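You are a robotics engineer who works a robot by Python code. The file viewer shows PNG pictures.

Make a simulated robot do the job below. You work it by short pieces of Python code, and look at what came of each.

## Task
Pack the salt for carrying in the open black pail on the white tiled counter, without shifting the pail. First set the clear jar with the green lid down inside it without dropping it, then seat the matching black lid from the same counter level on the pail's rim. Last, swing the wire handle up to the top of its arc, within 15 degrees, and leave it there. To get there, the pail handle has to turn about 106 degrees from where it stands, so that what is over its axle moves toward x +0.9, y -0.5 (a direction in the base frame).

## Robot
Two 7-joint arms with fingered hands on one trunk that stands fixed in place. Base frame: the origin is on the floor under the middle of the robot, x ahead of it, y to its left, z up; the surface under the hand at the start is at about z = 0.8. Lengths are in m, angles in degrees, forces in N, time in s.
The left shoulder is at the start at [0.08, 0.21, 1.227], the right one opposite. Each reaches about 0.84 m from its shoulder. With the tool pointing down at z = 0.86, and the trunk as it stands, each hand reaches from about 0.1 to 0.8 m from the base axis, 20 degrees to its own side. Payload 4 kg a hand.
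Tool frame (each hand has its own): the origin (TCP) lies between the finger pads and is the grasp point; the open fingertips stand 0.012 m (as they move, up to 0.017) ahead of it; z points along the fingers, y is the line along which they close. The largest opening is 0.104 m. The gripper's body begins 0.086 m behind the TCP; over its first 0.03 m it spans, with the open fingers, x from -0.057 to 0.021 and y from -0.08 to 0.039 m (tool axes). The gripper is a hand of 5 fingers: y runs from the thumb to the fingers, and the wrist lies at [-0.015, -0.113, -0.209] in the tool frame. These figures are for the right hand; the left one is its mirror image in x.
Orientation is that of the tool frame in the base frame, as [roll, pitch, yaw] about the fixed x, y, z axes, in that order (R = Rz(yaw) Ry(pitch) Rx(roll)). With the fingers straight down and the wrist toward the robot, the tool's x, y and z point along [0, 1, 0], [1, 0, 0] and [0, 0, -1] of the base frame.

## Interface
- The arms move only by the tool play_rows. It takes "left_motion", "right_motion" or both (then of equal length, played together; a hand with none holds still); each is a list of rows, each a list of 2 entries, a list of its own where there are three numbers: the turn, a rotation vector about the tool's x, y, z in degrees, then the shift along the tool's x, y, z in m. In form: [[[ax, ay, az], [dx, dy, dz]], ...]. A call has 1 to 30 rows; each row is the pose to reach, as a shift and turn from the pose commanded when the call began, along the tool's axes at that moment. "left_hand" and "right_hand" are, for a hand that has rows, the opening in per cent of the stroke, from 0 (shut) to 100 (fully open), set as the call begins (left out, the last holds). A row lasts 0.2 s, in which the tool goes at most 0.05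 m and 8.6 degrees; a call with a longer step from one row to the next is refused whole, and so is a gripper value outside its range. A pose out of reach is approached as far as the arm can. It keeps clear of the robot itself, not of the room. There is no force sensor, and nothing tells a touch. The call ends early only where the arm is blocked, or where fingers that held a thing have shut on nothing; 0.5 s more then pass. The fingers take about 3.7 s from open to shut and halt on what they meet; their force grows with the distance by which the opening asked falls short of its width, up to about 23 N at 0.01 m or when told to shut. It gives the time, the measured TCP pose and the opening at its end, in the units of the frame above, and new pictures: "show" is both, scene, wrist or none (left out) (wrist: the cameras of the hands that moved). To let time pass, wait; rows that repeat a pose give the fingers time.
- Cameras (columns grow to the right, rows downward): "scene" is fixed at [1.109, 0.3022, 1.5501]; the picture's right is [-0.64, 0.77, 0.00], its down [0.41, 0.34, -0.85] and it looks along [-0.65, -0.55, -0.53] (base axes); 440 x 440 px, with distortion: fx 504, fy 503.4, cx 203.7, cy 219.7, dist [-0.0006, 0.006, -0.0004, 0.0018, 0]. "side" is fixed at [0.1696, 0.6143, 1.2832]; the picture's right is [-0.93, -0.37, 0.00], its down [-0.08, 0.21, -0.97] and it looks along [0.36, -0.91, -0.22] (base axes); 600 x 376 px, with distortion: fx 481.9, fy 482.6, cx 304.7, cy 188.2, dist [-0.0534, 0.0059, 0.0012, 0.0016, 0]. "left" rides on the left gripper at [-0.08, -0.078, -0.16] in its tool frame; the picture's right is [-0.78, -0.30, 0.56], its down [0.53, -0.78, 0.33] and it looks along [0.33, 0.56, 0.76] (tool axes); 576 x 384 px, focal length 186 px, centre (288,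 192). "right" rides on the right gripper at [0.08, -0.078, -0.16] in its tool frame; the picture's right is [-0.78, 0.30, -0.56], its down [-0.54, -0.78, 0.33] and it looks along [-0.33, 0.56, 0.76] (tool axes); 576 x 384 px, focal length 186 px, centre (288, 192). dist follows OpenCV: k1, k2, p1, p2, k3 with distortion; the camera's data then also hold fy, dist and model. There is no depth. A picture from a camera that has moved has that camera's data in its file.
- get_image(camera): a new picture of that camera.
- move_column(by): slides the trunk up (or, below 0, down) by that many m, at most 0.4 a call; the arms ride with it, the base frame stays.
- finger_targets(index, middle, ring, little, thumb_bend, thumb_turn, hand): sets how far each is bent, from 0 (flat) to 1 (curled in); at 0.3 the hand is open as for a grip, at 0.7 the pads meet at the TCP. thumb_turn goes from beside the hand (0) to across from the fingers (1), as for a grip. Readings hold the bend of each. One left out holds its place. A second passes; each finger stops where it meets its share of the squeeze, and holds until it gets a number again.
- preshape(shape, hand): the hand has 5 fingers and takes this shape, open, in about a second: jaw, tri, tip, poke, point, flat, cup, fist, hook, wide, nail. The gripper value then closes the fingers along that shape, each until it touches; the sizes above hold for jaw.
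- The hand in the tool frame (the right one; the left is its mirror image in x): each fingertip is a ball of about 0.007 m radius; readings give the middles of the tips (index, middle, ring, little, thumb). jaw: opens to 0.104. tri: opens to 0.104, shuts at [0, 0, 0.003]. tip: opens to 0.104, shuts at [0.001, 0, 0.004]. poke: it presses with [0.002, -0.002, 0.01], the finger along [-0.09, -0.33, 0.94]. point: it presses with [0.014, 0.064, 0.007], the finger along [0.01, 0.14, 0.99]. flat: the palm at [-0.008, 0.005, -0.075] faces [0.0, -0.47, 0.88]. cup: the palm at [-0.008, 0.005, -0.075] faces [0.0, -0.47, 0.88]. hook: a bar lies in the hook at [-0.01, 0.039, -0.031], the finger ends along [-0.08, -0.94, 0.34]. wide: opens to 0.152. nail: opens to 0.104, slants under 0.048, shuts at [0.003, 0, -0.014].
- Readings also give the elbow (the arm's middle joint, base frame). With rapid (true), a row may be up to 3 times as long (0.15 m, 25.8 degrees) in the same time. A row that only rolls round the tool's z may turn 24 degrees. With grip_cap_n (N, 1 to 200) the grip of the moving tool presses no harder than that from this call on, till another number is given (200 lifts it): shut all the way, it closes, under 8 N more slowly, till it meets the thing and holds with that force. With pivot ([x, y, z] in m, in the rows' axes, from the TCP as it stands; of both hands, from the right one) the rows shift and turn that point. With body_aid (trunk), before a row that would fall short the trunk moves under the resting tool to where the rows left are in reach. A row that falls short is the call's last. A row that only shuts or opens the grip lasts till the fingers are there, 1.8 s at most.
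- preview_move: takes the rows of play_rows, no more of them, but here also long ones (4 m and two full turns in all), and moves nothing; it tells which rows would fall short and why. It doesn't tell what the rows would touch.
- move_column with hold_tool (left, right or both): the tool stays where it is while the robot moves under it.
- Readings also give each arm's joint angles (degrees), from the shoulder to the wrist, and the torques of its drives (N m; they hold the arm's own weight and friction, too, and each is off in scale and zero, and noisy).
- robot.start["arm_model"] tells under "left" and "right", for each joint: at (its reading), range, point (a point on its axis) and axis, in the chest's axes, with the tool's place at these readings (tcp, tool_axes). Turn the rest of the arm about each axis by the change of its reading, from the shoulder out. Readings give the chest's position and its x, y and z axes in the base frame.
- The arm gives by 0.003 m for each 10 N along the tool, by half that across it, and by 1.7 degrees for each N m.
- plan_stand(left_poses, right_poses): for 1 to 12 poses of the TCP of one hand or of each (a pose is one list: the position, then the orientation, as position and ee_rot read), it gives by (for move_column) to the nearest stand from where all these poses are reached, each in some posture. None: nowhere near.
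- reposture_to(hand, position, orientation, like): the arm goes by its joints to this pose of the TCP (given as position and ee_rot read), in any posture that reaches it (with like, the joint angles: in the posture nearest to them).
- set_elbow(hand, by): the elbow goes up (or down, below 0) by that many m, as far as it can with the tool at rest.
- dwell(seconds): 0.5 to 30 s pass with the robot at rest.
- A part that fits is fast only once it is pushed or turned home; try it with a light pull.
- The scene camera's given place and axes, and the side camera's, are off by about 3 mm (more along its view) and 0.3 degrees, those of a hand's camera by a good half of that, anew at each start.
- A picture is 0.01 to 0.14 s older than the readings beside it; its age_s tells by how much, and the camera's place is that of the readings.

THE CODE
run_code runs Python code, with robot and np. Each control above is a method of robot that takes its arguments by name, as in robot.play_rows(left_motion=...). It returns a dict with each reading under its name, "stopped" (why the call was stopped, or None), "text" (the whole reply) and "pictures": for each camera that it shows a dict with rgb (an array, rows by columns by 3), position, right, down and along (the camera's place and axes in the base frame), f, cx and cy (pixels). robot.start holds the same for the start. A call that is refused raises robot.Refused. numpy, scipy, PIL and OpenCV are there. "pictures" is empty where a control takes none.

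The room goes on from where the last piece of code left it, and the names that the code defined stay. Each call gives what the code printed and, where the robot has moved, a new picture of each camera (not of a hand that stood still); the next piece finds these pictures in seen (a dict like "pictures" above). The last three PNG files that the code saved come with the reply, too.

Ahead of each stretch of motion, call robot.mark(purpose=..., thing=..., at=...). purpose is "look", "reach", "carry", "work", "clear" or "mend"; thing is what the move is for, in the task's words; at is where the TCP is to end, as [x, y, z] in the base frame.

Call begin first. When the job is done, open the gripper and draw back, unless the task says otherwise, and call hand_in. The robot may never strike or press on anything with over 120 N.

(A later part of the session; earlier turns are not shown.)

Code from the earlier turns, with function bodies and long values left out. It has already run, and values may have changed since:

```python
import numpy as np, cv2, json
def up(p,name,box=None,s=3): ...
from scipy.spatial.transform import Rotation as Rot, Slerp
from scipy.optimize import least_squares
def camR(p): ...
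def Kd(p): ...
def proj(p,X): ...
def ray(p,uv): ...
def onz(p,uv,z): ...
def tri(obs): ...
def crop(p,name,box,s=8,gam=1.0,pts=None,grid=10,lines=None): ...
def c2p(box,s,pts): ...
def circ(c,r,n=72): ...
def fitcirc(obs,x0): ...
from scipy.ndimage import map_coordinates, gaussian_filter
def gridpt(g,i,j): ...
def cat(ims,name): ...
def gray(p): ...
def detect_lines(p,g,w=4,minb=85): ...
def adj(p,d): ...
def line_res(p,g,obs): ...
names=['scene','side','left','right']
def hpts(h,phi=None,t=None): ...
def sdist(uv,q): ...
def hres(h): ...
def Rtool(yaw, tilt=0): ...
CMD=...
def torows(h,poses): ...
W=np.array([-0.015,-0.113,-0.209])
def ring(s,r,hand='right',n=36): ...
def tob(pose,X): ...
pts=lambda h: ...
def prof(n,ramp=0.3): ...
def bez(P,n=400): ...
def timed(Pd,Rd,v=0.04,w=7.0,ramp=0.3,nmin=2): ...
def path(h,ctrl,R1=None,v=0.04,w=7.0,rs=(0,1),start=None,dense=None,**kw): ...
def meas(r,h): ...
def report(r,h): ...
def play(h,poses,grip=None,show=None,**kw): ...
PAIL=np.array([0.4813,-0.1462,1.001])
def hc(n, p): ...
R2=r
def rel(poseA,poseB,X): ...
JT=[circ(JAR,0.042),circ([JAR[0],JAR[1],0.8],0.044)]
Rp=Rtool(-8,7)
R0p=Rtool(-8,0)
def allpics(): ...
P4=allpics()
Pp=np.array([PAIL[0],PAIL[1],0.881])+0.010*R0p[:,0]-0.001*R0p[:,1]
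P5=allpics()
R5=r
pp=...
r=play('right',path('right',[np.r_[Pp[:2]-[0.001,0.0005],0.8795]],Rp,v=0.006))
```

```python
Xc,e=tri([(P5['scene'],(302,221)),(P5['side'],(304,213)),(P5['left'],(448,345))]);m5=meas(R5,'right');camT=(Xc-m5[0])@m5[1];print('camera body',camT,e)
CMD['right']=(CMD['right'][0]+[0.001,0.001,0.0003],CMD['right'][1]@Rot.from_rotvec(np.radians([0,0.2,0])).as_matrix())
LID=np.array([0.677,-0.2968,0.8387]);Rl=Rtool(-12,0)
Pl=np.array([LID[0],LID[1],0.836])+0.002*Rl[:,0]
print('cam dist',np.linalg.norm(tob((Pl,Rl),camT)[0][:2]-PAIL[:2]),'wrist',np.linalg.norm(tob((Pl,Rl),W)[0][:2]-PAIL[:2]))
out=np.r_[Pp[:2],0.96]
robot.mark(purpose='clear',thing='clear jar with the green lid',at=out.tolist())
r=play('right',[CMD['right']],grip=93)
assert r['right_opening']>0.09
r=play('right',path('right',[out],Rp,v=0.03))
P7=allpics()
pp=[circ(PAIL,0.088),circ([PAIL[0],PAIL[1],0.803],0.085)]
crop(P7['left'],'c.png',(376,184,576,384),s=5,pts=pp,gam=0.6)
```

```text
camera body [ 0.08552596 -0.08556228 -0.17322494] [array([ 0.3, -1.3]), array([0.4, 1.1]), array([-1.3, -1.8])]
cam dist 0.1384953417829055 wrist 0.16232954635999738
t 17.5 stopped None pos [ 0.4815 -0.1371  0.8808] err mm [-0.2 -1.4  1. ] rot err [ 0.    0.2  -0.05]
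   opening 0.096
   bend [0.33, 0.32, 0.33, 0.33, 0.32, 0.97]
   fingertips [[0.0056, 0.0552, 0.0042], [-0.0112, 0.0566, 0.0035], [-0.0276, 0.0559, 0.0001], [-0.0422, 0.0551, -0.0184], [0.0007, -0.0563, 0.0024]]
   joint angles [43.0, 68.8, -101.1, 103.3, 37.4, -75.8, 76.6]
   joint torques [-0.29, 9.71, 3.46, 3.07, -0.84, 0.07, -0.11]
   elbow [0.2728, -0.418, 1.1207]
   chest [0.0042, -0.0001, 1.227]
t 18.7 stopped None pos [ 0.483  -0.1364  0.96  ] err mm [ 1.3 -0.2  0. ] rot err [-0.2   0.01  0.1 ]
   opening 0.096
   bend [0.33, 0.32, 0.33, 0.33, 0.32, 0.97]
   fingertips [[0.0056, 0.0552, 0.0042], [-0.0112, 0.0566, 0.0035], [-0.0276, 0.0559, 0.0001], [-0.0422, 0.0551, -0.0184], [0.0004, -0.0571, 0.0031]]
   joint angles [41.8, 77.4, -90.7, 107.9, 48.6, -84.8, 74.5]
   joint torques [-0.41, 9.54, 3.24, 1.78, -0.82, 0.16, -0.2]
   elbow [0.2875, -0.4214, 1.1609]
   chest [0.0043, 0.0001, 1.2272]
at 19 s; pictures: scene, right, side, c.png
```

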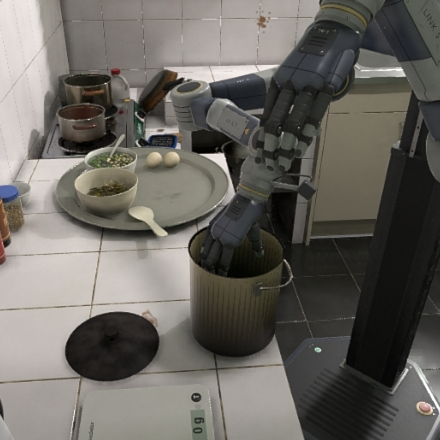

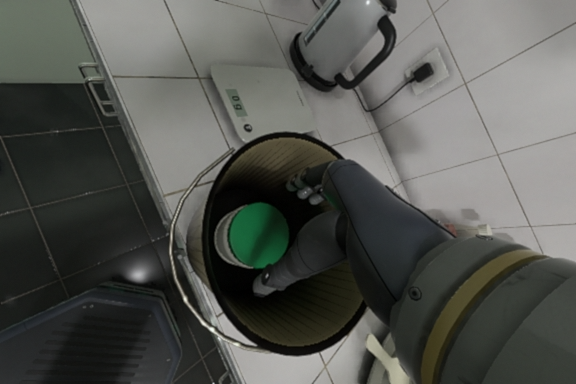

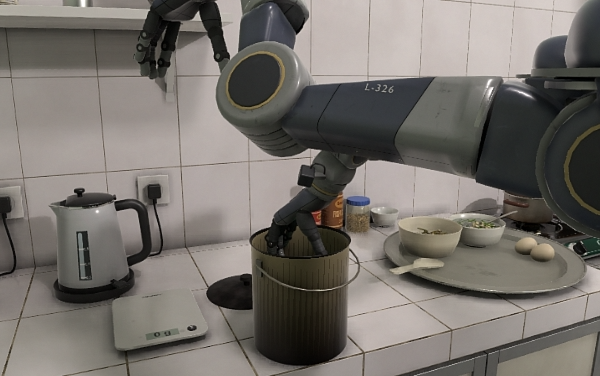

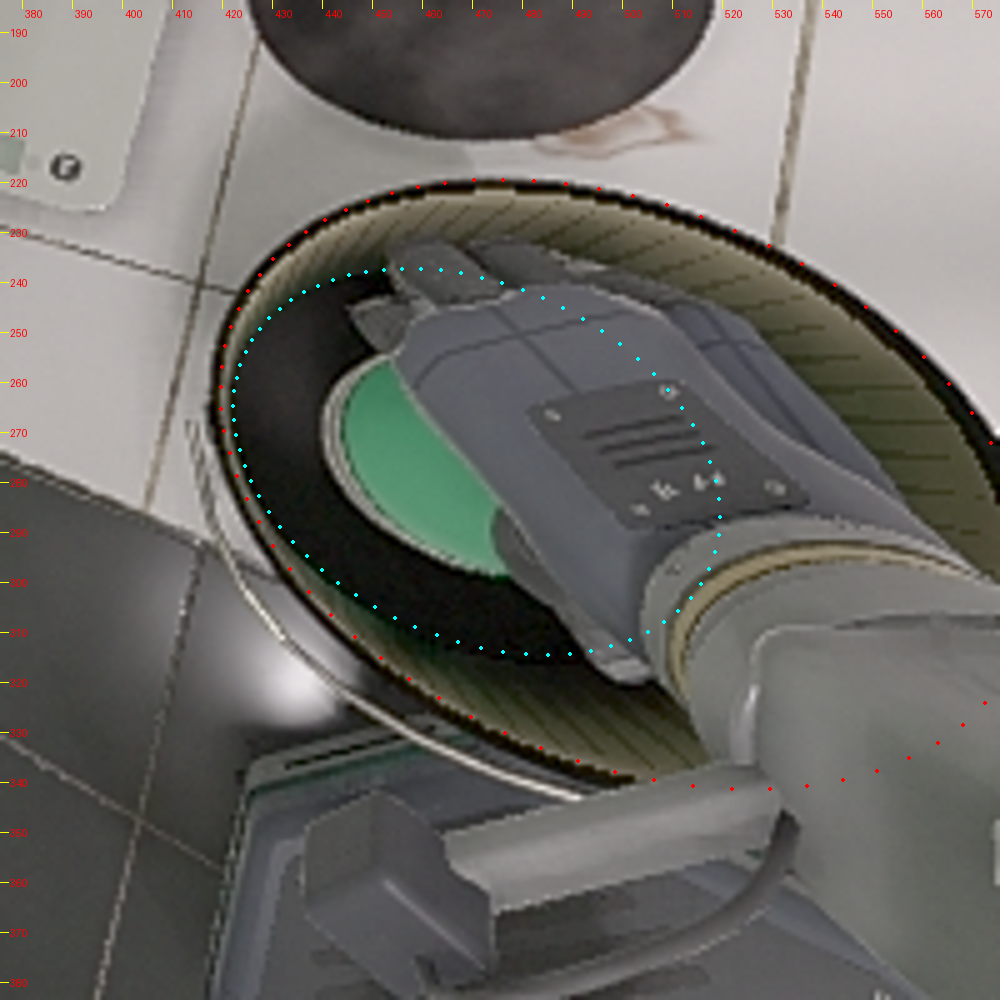

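```python
def handsph(op=0.104):
    h=op/2+0.007
    return np.array([[0.006,h,0.004,.009],[-0.011,h,0.004,.009],[-0.028,h,0,.009],[-0.043,h,-0.015,.009],[0,-h,0.003,.009],
      [-0.011,h*0.7+0.022,-0.035,.011],[0,-h*0.6-0.012,-0.05,.014],[-0.015,-0.055,-0.132,.033],[-0.015,-0.08,-0.165,.036],[*W,.055],[*camT,.026],[0.005,0.015,-0.08,.02],[-0.04,0.015,-0.08,.02]])
def pailclear(pose,sp):
    X=tob(pose,sp[:,:3]);rr=np.linalg.norm(X[:,:2]-PAIL[:2],axis=1)
    d=np.hypot(rr-0.088,np.maximum(X[:,2]-1.0,0))-0.003-sp[:,3];return round(d.min(),3),int(d.argmin())
Rl=Rtool(-14,0);Pl=np.array([LID[0],LID[1],0.836])+0.002*Rl[:,0]
pre=Pl+[0,0,0.035]
p0=CMD['right'][0]
poses=path('right',[p0+[0,0,0.09],p0+[0.0,0.0,0.15],np.r_[pre[:2]+[0,0],1.10],pre+[0.003,-0.003,0.13],pre],Rl,v=0.045)
cl=[pailclear(q,handsph(0.096)) for q in poses]
for q,c in zip(poses,cl):print(np.round(q[0],3),c)
pv=robot.preview_move(right_motion=torows('right',poses))['text'];print(pv)
assert pv.startswith('every row') and min(c[0] for c in cl)>0.006
robot.mark(purpose='reach',thing='black lid',at=Pl.tolist())
r=play('right',poses,grip=50)
```

```text
[ 0.482 -0.136  0.968] (np.float64(0.011), 5)
[ 0.482 -0.137  0.99 ] (np.float64(0.011), 3)
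[ 0.488 -0.141  1.023] (np.float64(0.017), 2)
[ 0.508 -0.158  1.054] (np.float64(0.033), 1)
[ 0.539 -0.182  1.069] (np.float64(0.055), 0)
[ 0.571 -0.209  1.07 ] (np.float64(0.063), 4)
[ 0.603 -0.235  1.061] (np.float64(0.051), 4)
[ 0.632 -0.258  1.041] (np.float64(0.054), 4)
[ 0.656 -0.277  1.012] (np.float64(0.07), 4)
[ 0.67  -0.289  0.974] (np.float64(0.088), 4)
[ 0.677 -0.294  0.935] (np.float64(0.093), 10)
[ 0.678 -0.295  0.901] (np.float64(0.064), 10)
[ 0.678 -0.295  0.879] (np.float64(0.046), 10)
[ 0.677 -0.295  0.871] (np.float64(0.04), 10)
every row is in reach
right fingertips at the last pose, as now bent (base frame): [[0.732, -0.303, 0.868], [0.729, -0.32, 0.868], [0.725, -0.336, 0.872], [0.72, -0.351, 0.89], [0.622, -0.282, 0.868]]
t 21.9 stopped None pos [ 0.6786 -0.2961  0.8712] err mm [ 1.1 -1.2  0.2] rot err [ 0.   0.1 -0.1]
   opening 0.0523
   bend [0.5, 0.5, 0.5, 0.5, 0.5, 1.0]
   fingertips [[0.0059, 0.0325, 0.0039], [-0.0103, 0.0328, 0.0036], [-0.0262, 0.034, 0.0004], [-0.042, 0.036, -0.0119], [0.0002, -0.0341, 0.003]]
   joint angles [38.5, 69.4, -87.0, 57.3, 45.9, -51.9, 44.0]
   joint torques [0.0, 13.98, 3.07, 2.39, -0.71, 0.52, -0.13]
   elbow [0.2871, -0.3998, 1.1197]
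   chest [0.0033, -0.0023, 1.2278]
at 22 s; pictures: scene, right, side
```

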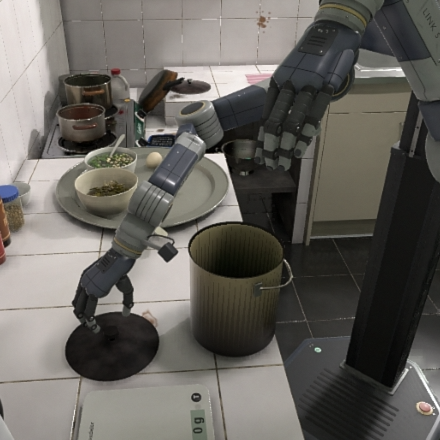

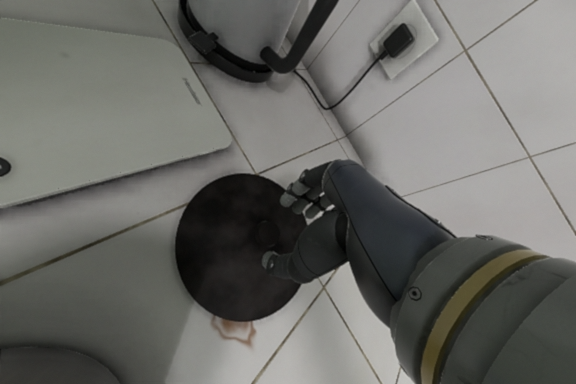

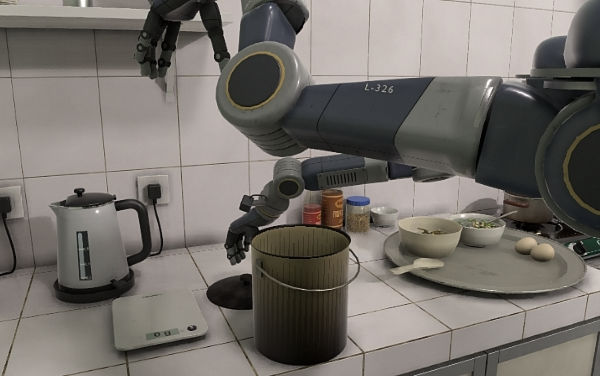

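```python
def avgpic(n,k=6):
    ps=[robot.get_image(camera=n)['pictures'][n] for _ in range(k)]
    p=dict(ps[-1]);p['rgb']=np.mean([np.asarray(q['rgb']).astype(float) for q in ps],0);return hc(n,p)
P8={n:avgpic(n) for n in names};R8=r
tips=tob(meas(r,'right'),np.array(r['right_fingertips']))
LT=[circ([LID[0],LID[1],0.8015],0.092),circ(LID,0.014,24),circ(LID-[0,0,0.008],0.014,24),circ(LID-[0,0,0.02],0.007,12)]
crop(P8['right'],'a.png',(165,160,345,330),s=6,pts=LT+[tips],gam=0.45)
crop(P8['scene'],'b.png',(55,270,175,390),s=8,pts=LT+[tips],gam=0.45)
crop(P8['side'],'c.png',(195,225,275,320),s=10,pts=LT+[tips],gam=0.5)
```

```text
at 22 s; pictures: a.png, b.png, c.png
```

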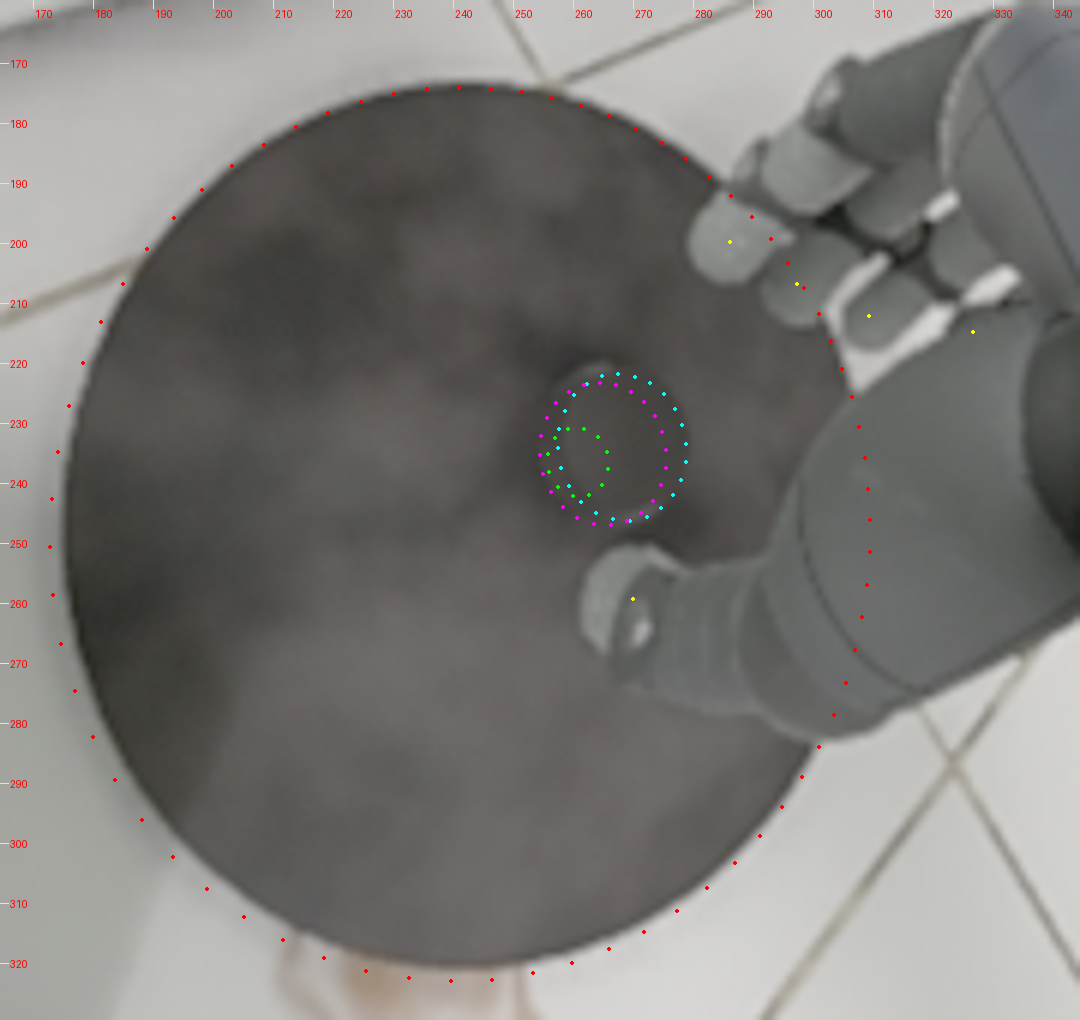

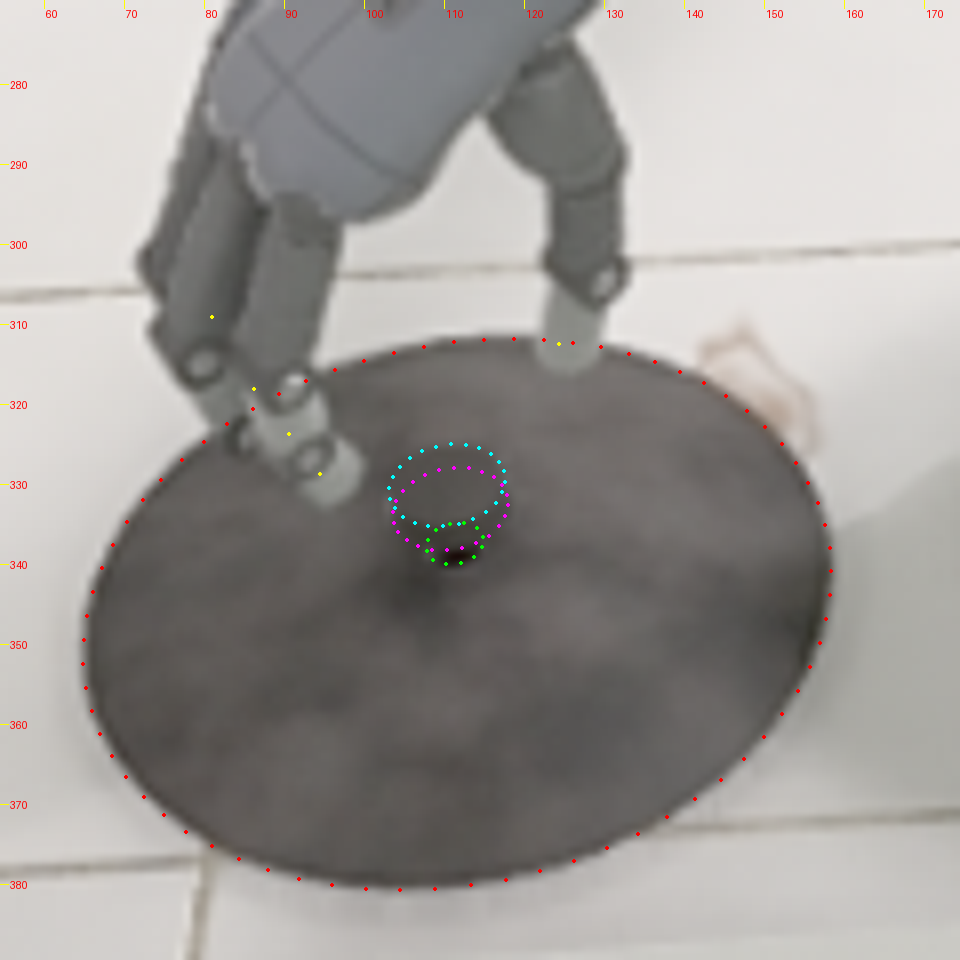

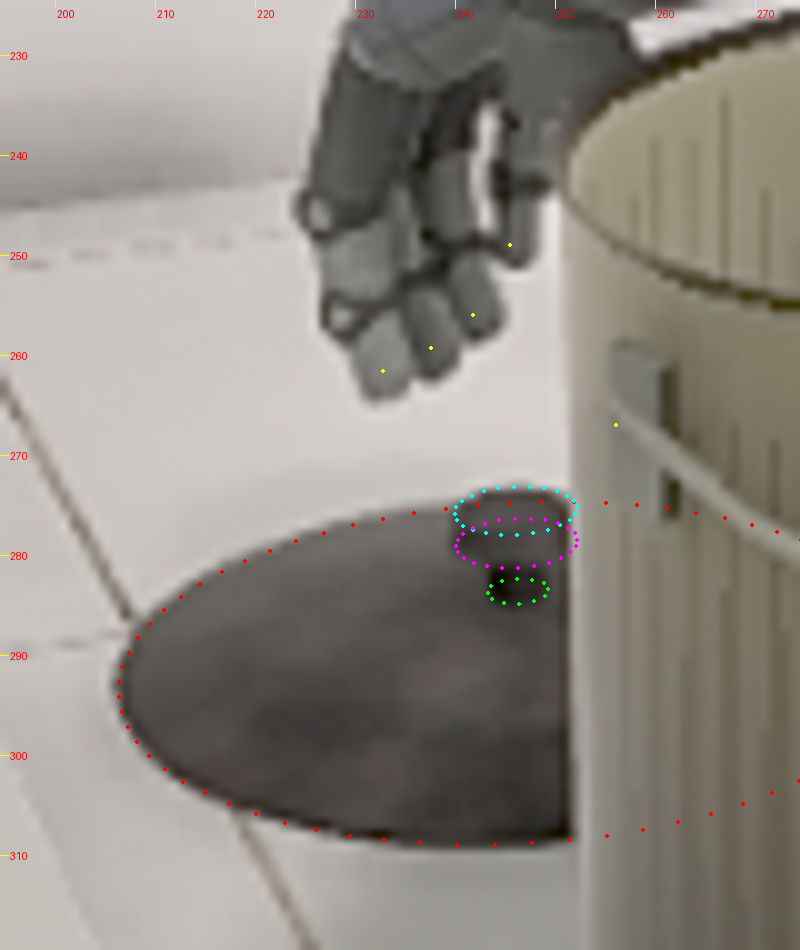

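```python
Pl=np.array([LID[0],LID[1],0.8362])+0.002*Rl[:,0]
robot.mark(purpose='reach',thing='black lid',at=Pl.tolist())
r=play('right',path('right',[Pl],Rl,v=0.015),grip=42)
r=play('right',[CMD['right']],grip=0,grip_cap_n=14)
P9={n:avgpic(n,3) for n in names};R9=r
tips=tob(meas(r,'right'),np.array(r['right_fingertips']));print(tips)
crop(P9['right'],'a.png',(165,160,345,330),s=6,pts=LT+[tips],gam=0.45)
crop(P9['scene'],'b.png',(55,270,175,390),s=8,pts=LT+[tips],gam=0.45)
crop(P9['side'],'c.png',(195,225,275,320),s=10,pts=LT+[tips],gam=0.5)
```

```text
t 22.9 stopped None pos [ 0.678  -0.2948  0.8366] err mm [0.5 0.1 0.4] rot err [ 0.   0.1 -0.1]
   opening 0.0426
   bend [0.53, 0.54, 0.53, 0.53, 0.55, 1.0]
   fingertips [[0.006, 0.0291, 0.0037], [-0.0102, 0.0285, 0.004], [-0.0267, 0.029, -0.0001], [-0.0418, 0.0324, -0.0117], [-0.0009, -0.0289, 0.0023]]
   joint angles [37.1, 65.9, -87.4, 53.3, 43.5, -47.9, 44.0]
   joint torques [0.23, 13.83, 2.86, 2.76, -0.65, 0.59, -0.15]
   elbow [0.2845, -0.3902, 1.1054]
   chest [0.0034, -0.0022, 1.2278]
t 24.4 stopped None pos [ 0.6768 -0.2962  0.8364] err mm [-0.7 -1.3  0.2] rot err [ 0.   0.1 -0.1]
   opening 0.0255
   bend [0.59, 0.6, 0.64, 0.63, 0.61, 1.0]
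   fingertips [[0.0058, 0.0215, 0.0042], [-0.0121, 0.0201, 0.0043], [-0.0271, 0.0159, -0.0001], [-0.043, 0.0186, -0.0121], [-0.0003, -0.0189, 0.0032]]
   joint angles [37.2, 65.9, -87.4, 53.4, 43.5, -47.9, 43.9]
   joint torques [-0.46, 14.63, 2.78, 2.34, -0.62, 0.59, -0.1]
   elbow [0.2845, -0.3902, 1.1054]
   chest [0.003, -0.0022, 1.2278]
[[ 0.69906549 -0.29572764  0.83221013]
 [ 0.69340645 -0.31276695  0.83207889]
 [ 0.68572418 -0.32632617  0.8364527 ]
 [ 0.68452046 -0.34242949  0.84842493]
 [ 0.65838273 -0.29194548  0.83319948]]
at 24 s; pictures: scene, right, side, a.png, b.png, c.png
```

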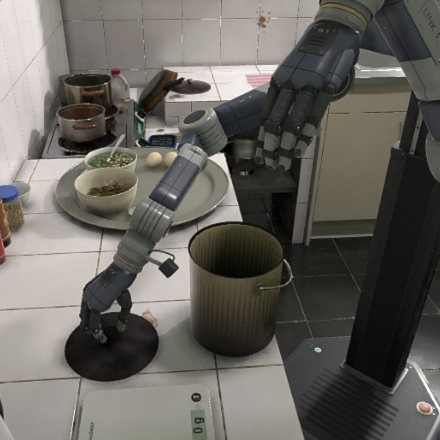

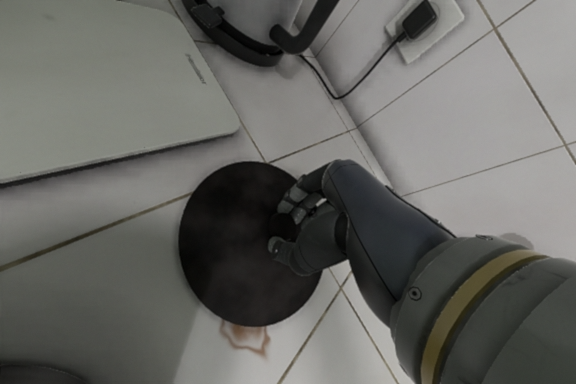

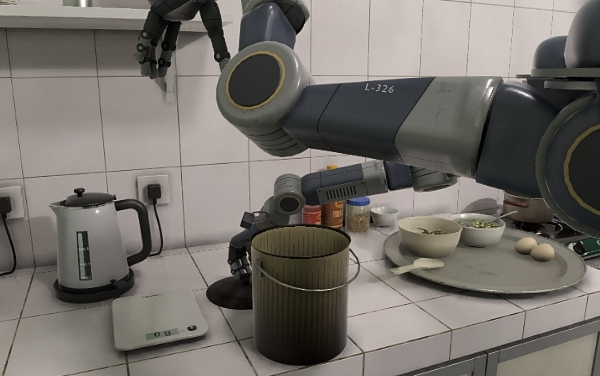

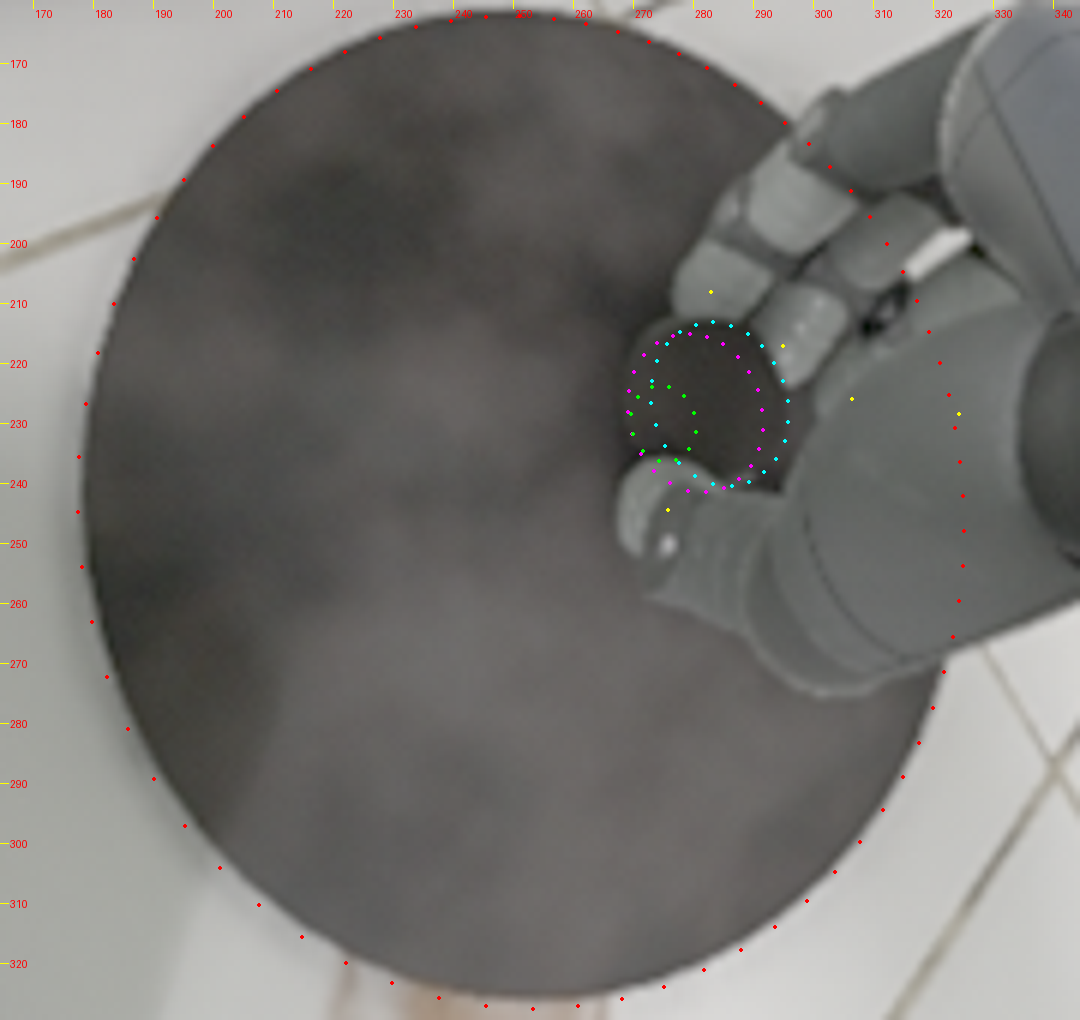

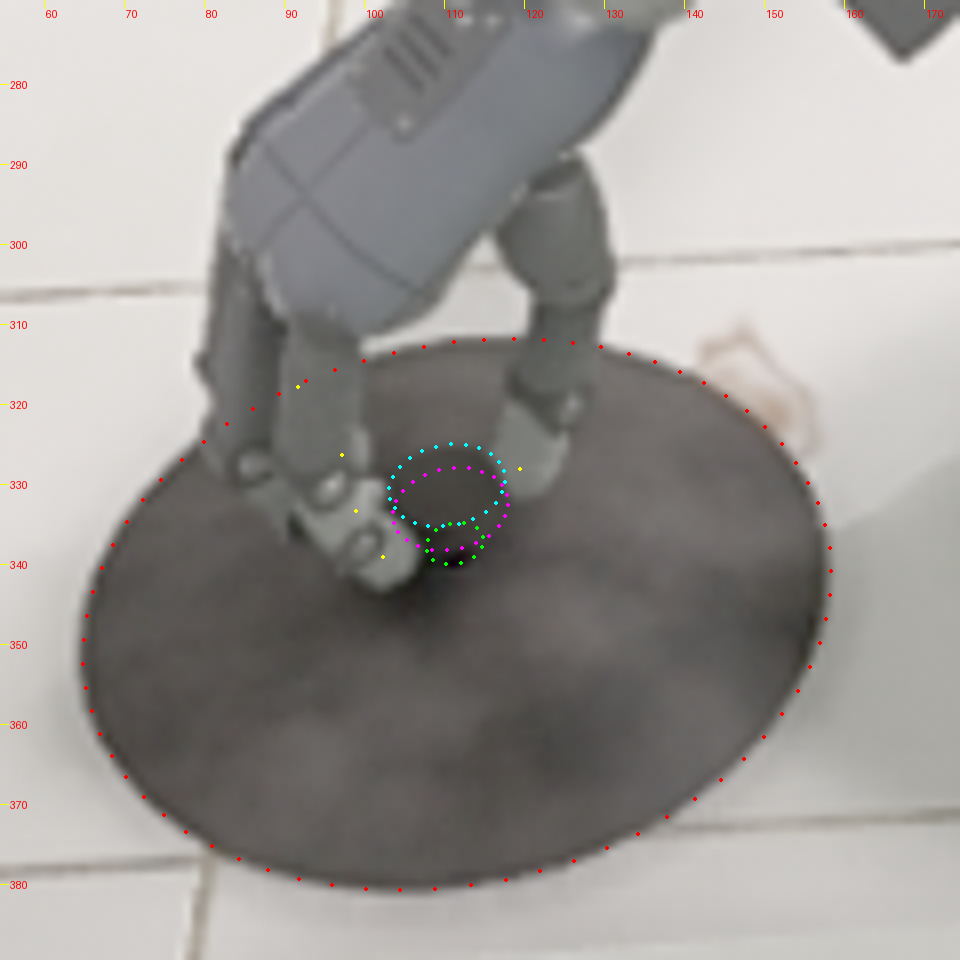

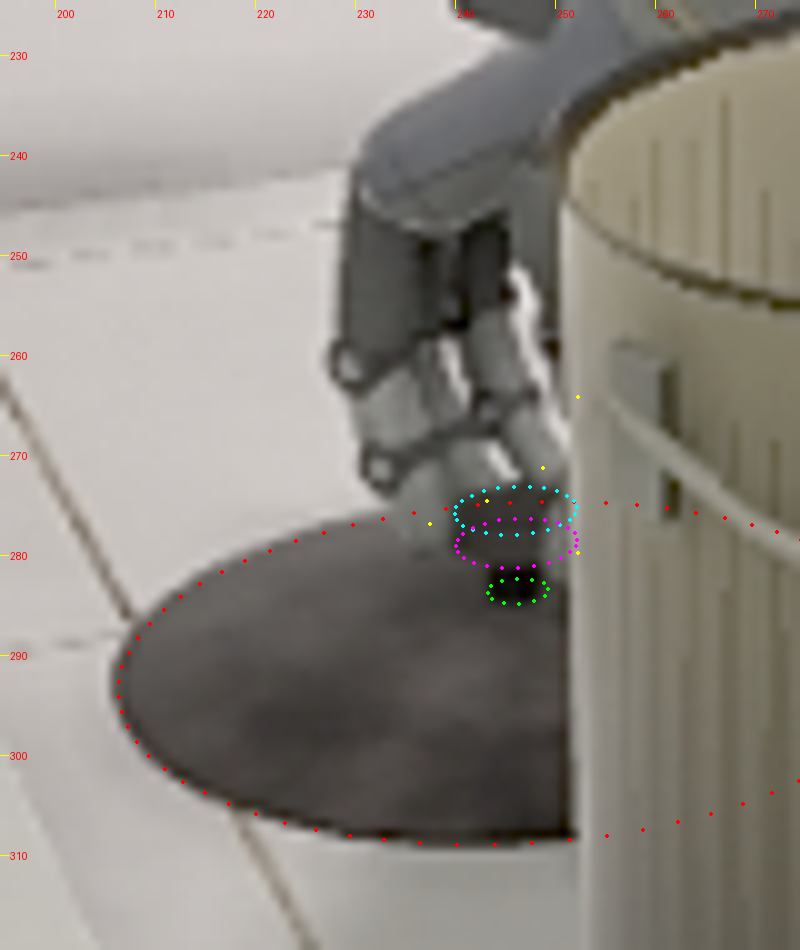

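```python
def circ3(x,n=90):
    c=x[:3];R=Rot.from_rotvec([x[3],x[4],0]).as_matrix()
    return circ([0,0,0],x[5],n)@R.T+c
def edges(p,x,w=5,dark=60,con=25,n=120):
    G=gray(p);H,Wd=G.shape;uv=proj(p,circ3(x,n));cen=uv.mean(0);out=[]
    for i,a in enumerate(uv):
        if not(8<a[0]<Wd-8 and 8<a[1]<H-8):continue
        d=uv[(i+1)%n]-uv[i-1];d/=np.linalg.norm(d);nn=np.array([-d[1],d[0]])
        if nn@(a-cen)<0:nn=-nn
        s=np.arange(-w-2,w+2.01,0.25)
        pr=map_coordinates(G,[a[1]+s*nn[1],a[0]+s*nn[0]],order=1)
        lo=pr[:6].mean();hi=pr[-6:].mean()
        if lo>dark or hi-lo<con:continue
        g=np.gradient(gaussian_filter(pr,2));k=np.argmax(g)
        if abs(s[k])>w:continue
        ww=np.clip(g-0.5*g[k],0,None);ww[np.abs(s-s[k])>2]=0
        out.append(a+nn*(ww@s/ww.sum()))
    return np.array(out)
def fitdisc(PP,x0,free=(0,1,2,3,4),its=2,**kw):
    x=np.array(x0,float);free=list(free)
    for it in range(its):
        E=[(p,edges(p,x,**kw)) for p in PP]
        RV=[(p,np.array([ray(p,q)[1] for q in e])) for p,e in E if len(e)]
        def res(y):
            z=x.copy();z[free]=y;nrm=Rot.from_rotvec([z[3],z[4],0]).as_matrix()[:,2];o=[]
            for p,e in E:
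                if not len(e):continue
                uv=proj(p,circ3(z,360));i=np.argmin(np.linalg.norm(uv[None]-e[:,None],axis=2),1)
                d=uv[(i+1)%360]-uv[i-1];d/=np.linalg.norm(d,axis=1)[:,None];ee=e-uv[i]
                o.append(-ee[:,0]*d[:,1]+ee[:,1]*d[:,0])
            return np.concatenate(o)
        rr=least_squares(res,x[free],loss='cauchy',f_scale=0.4,x_scale=0.01);x[free]=rr.x
    print('disc',np.round(x[:3],4),'tilt',np.round(np.degrees(x[3:5]),2),'r',round(x[5],4),[len(e) for p,e in E],'med',round(np.median(np.abs(rr.fun)),2))
    return x
xl=fitdisc([P9['right'],P9['scene'],P9['left']],[*LID[:2],0.8015,0,0,0.091],free=(0,1,2,5))
Pt=np.array([PAIL[0],PAIL[1],1.037])+0.002*Rl[:,0]
robot.mark(purpose='carry',thing='black lid',at=Pt.tolist())
r=play('right',path('right',[Pl+[0,0,0.035]],Rl,v=0.014))
P10={n:avgpic(n,3) for n in names};R10=r
x10=fitdisc([P10['right'],P10['scene'],P10['side']],xl+[0,0,0.035,0,0,0])
crop(P10['right'],'a.png',(165,150,345,335),s=5,pts=[circ3(x10)],gam=0.45)
```

```text
disc [ 0.6783 -0.2969  0.8021] tilt [0. 0.] r 0.0923 [94, 105, 88] med 0.2
t 25.7 stopped None pos [ 0.6774 -0.2962  0.8707] err mm [-0.1 -1.3 -0.5] rot err [-0.   0.1 -0. ]
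   opening 0.0248
   bend [0.59, 0.61, 0.64, 0.64, 0.61, 1.0]
   fingertips [[0.0072, 0.021, 0.0034], [-0.0119, 0.0188, 0.0033], [-0.0267, 0.0148, -0.0009], [-0.0427, 0.017, -0.0121], [-0.0003, -0.0189, 0.0032]]
   joint angles [38.8, 69.2, -86.8, 57.7, 45.6, -52.1, 44.1]
   joint torques [-0.62, 15.63, 4.36, 2.9, -0.79, 0.47, -0.05]
   elbow [0.2857, -0.4027, 1.1173]
   chest [0.0037, -0.0024, 1.228]
disc [ 0.6775 -0.2969  0.8369] tilt [0.68 0.82] r 0.0923 [95, 88, 52] med 0.27
at 26 s; pictures: scene, right, side, a.png
```

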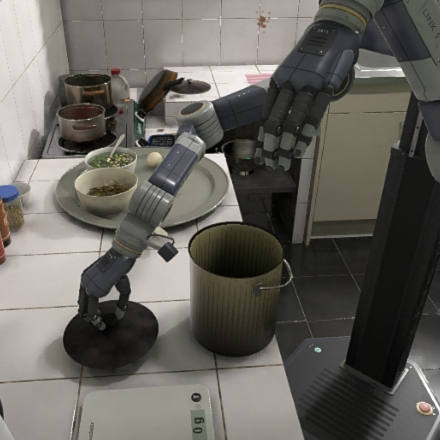

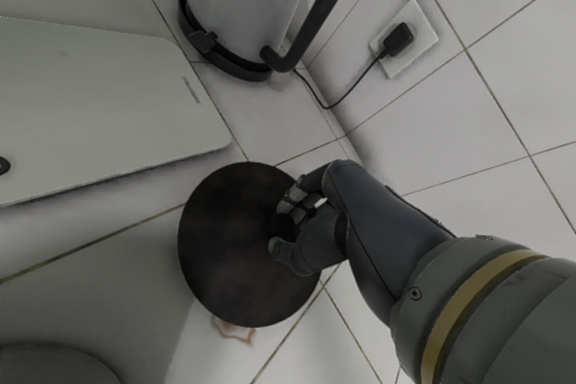

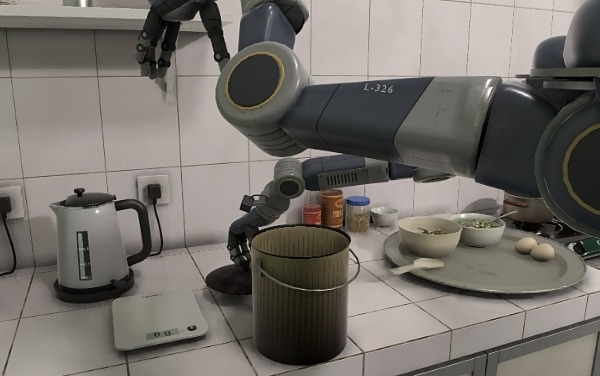

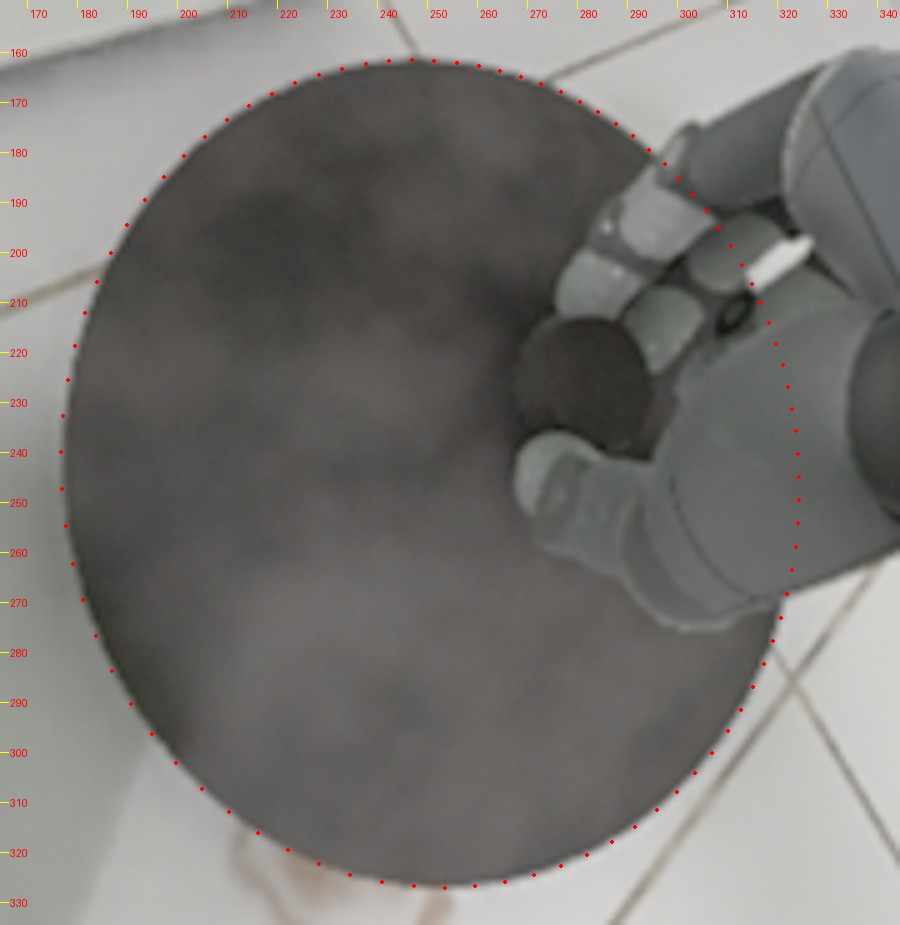

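```python
p0=CMD['right'][0];hov=np.r_[Pt[:2],1.053]
poses=path('right',[p0+[0,0,0.12],p0+[0,0,0.225],np.r_[0.5*p0[:2]+0.5*hov[:2],1.09],np.r_[hov[:2]+[0.005,-0.004],1.085],hov],Rl,v=0.035)
for p,R in poses:print(np.round(p,3),round(np.linalg.norm(p[:2]-PAIL[:2]),3))
def lidclear(p):
    return np.hypot(max(np.linalg.norm(p[:2]-PAIL[:2])-0.184,0),max(p[2]-0.036-1.002,0))
dense=[poses[i][0]*(1-t)+poses[i+1][0]*t for i in range(len(poses)-1) for t in np.linspace(0,1,6)]
print(min(lidclear(p) for p in dense))
pv=robot.preview_move(right_motion=torows('right',poses))['text'];print(pv)
assert pv.startswith('every row') and min(lidclear(p) for p in dense)>0.014
robot.mark(purpose='carry',thing='black lid',at=Pt.tolist())
r=play('right',poses)
P11={n:avgpic(n,4) for n in names};R11=r
x11=fitdisc([P11['right'],P11['scene'],P11['side'],P11['left']],[PAIL[0],PAIL[1],1.019,0,0,0.0923],w=3)
pp=[circ3(x11),circ(PAIL,0.091)]
crop(P11['right'],'a.png',(150,150,345,345),s=5,pts=pp,gam=0.45)
cat([crop(P11['scene'],None,(175,170,300,300),s=6,pts=pp,gam=0.6),crop(P11['side'],None,(240,170,370,300),s=6,pts=pp,gam=0.6)],'b.png')
crop(P11['left'],'c.png',(376,184,576,384),s=5,pts=pp,gam=0.6)
```

```text
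[ 0.677 -0.295  0.877] 0.246
[ 0.677 -0.295  0.894] 0.246
[ 0.677 -0.294  0.921] 0.245
[ 0.675 -0.293  0.953] 0.243
[ 0.67  -0.289  0.986] 0.236
[ 0.659 -0.281  1.018] 0.223
[ 0.642 -0.268  1.045] 0.202
[ 0.62  -0.25   1.063] 0.173
[ 0.594 -0.23   1.074] 0.141
[ 0.567 -0.21   1.079] 0.107
[ 0.54  -0.189  1.079] 0.072
[ 0.514 -0.169  1.075] 0.04
[ 0.495 -0.154  1.068] 0.016
[ 0.484 -0.146  1.058] 0.002
[ 0.482 -0.144  1.053] 0.002
0.014999999999999902
every row is in reach
right fingertips at the last pose, as now bent (base frame): [[0.504, -0.143, 1.049], [0.497, -0.16, 1.049], [0.49, -0.175, 1.053], [0.488, -0.191, 1.065], [0.463, -0.14, 1.05]]
t 28.9 stopped None pos [ 0.4812 -0.1446  1.0539] err mm [-0.6 -0.3  0.9] rot err [-0.   0.1 -0. ]
   opening 0.0249
   bend [0.59, 0.62, 0.64, 0.64, 0.61, 1.0]
   fingertips [[0.0072, 0.021, 0.0034], [-0.0115, 0.0179, 0.0036], [-0.0267, 0.0148, -0.0009], [-0.0427, 0.017, -0.0121], [0.0006, -0.0188, 0.003]]
   joint angles [40.3, 86.6, -80.1, 113.3, 53.3, -96.3, 81.1]
   joint torques [-0.49, 10.34, 4.31, 0.35, -1.16, 0.02, -0.15]
   elbow [0.2962, -0.4193, 1.2062]
   chest [0.0029, -0.0013, 1.2312]
disc [ 0.4825 -0.1448  1.0188] tilt [1.58 0.42] r 0.0923 [89, 26, 45, 64] med 0.31
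at 29 s; pictures: scene, right, side, a.png, b.png, c.png
```

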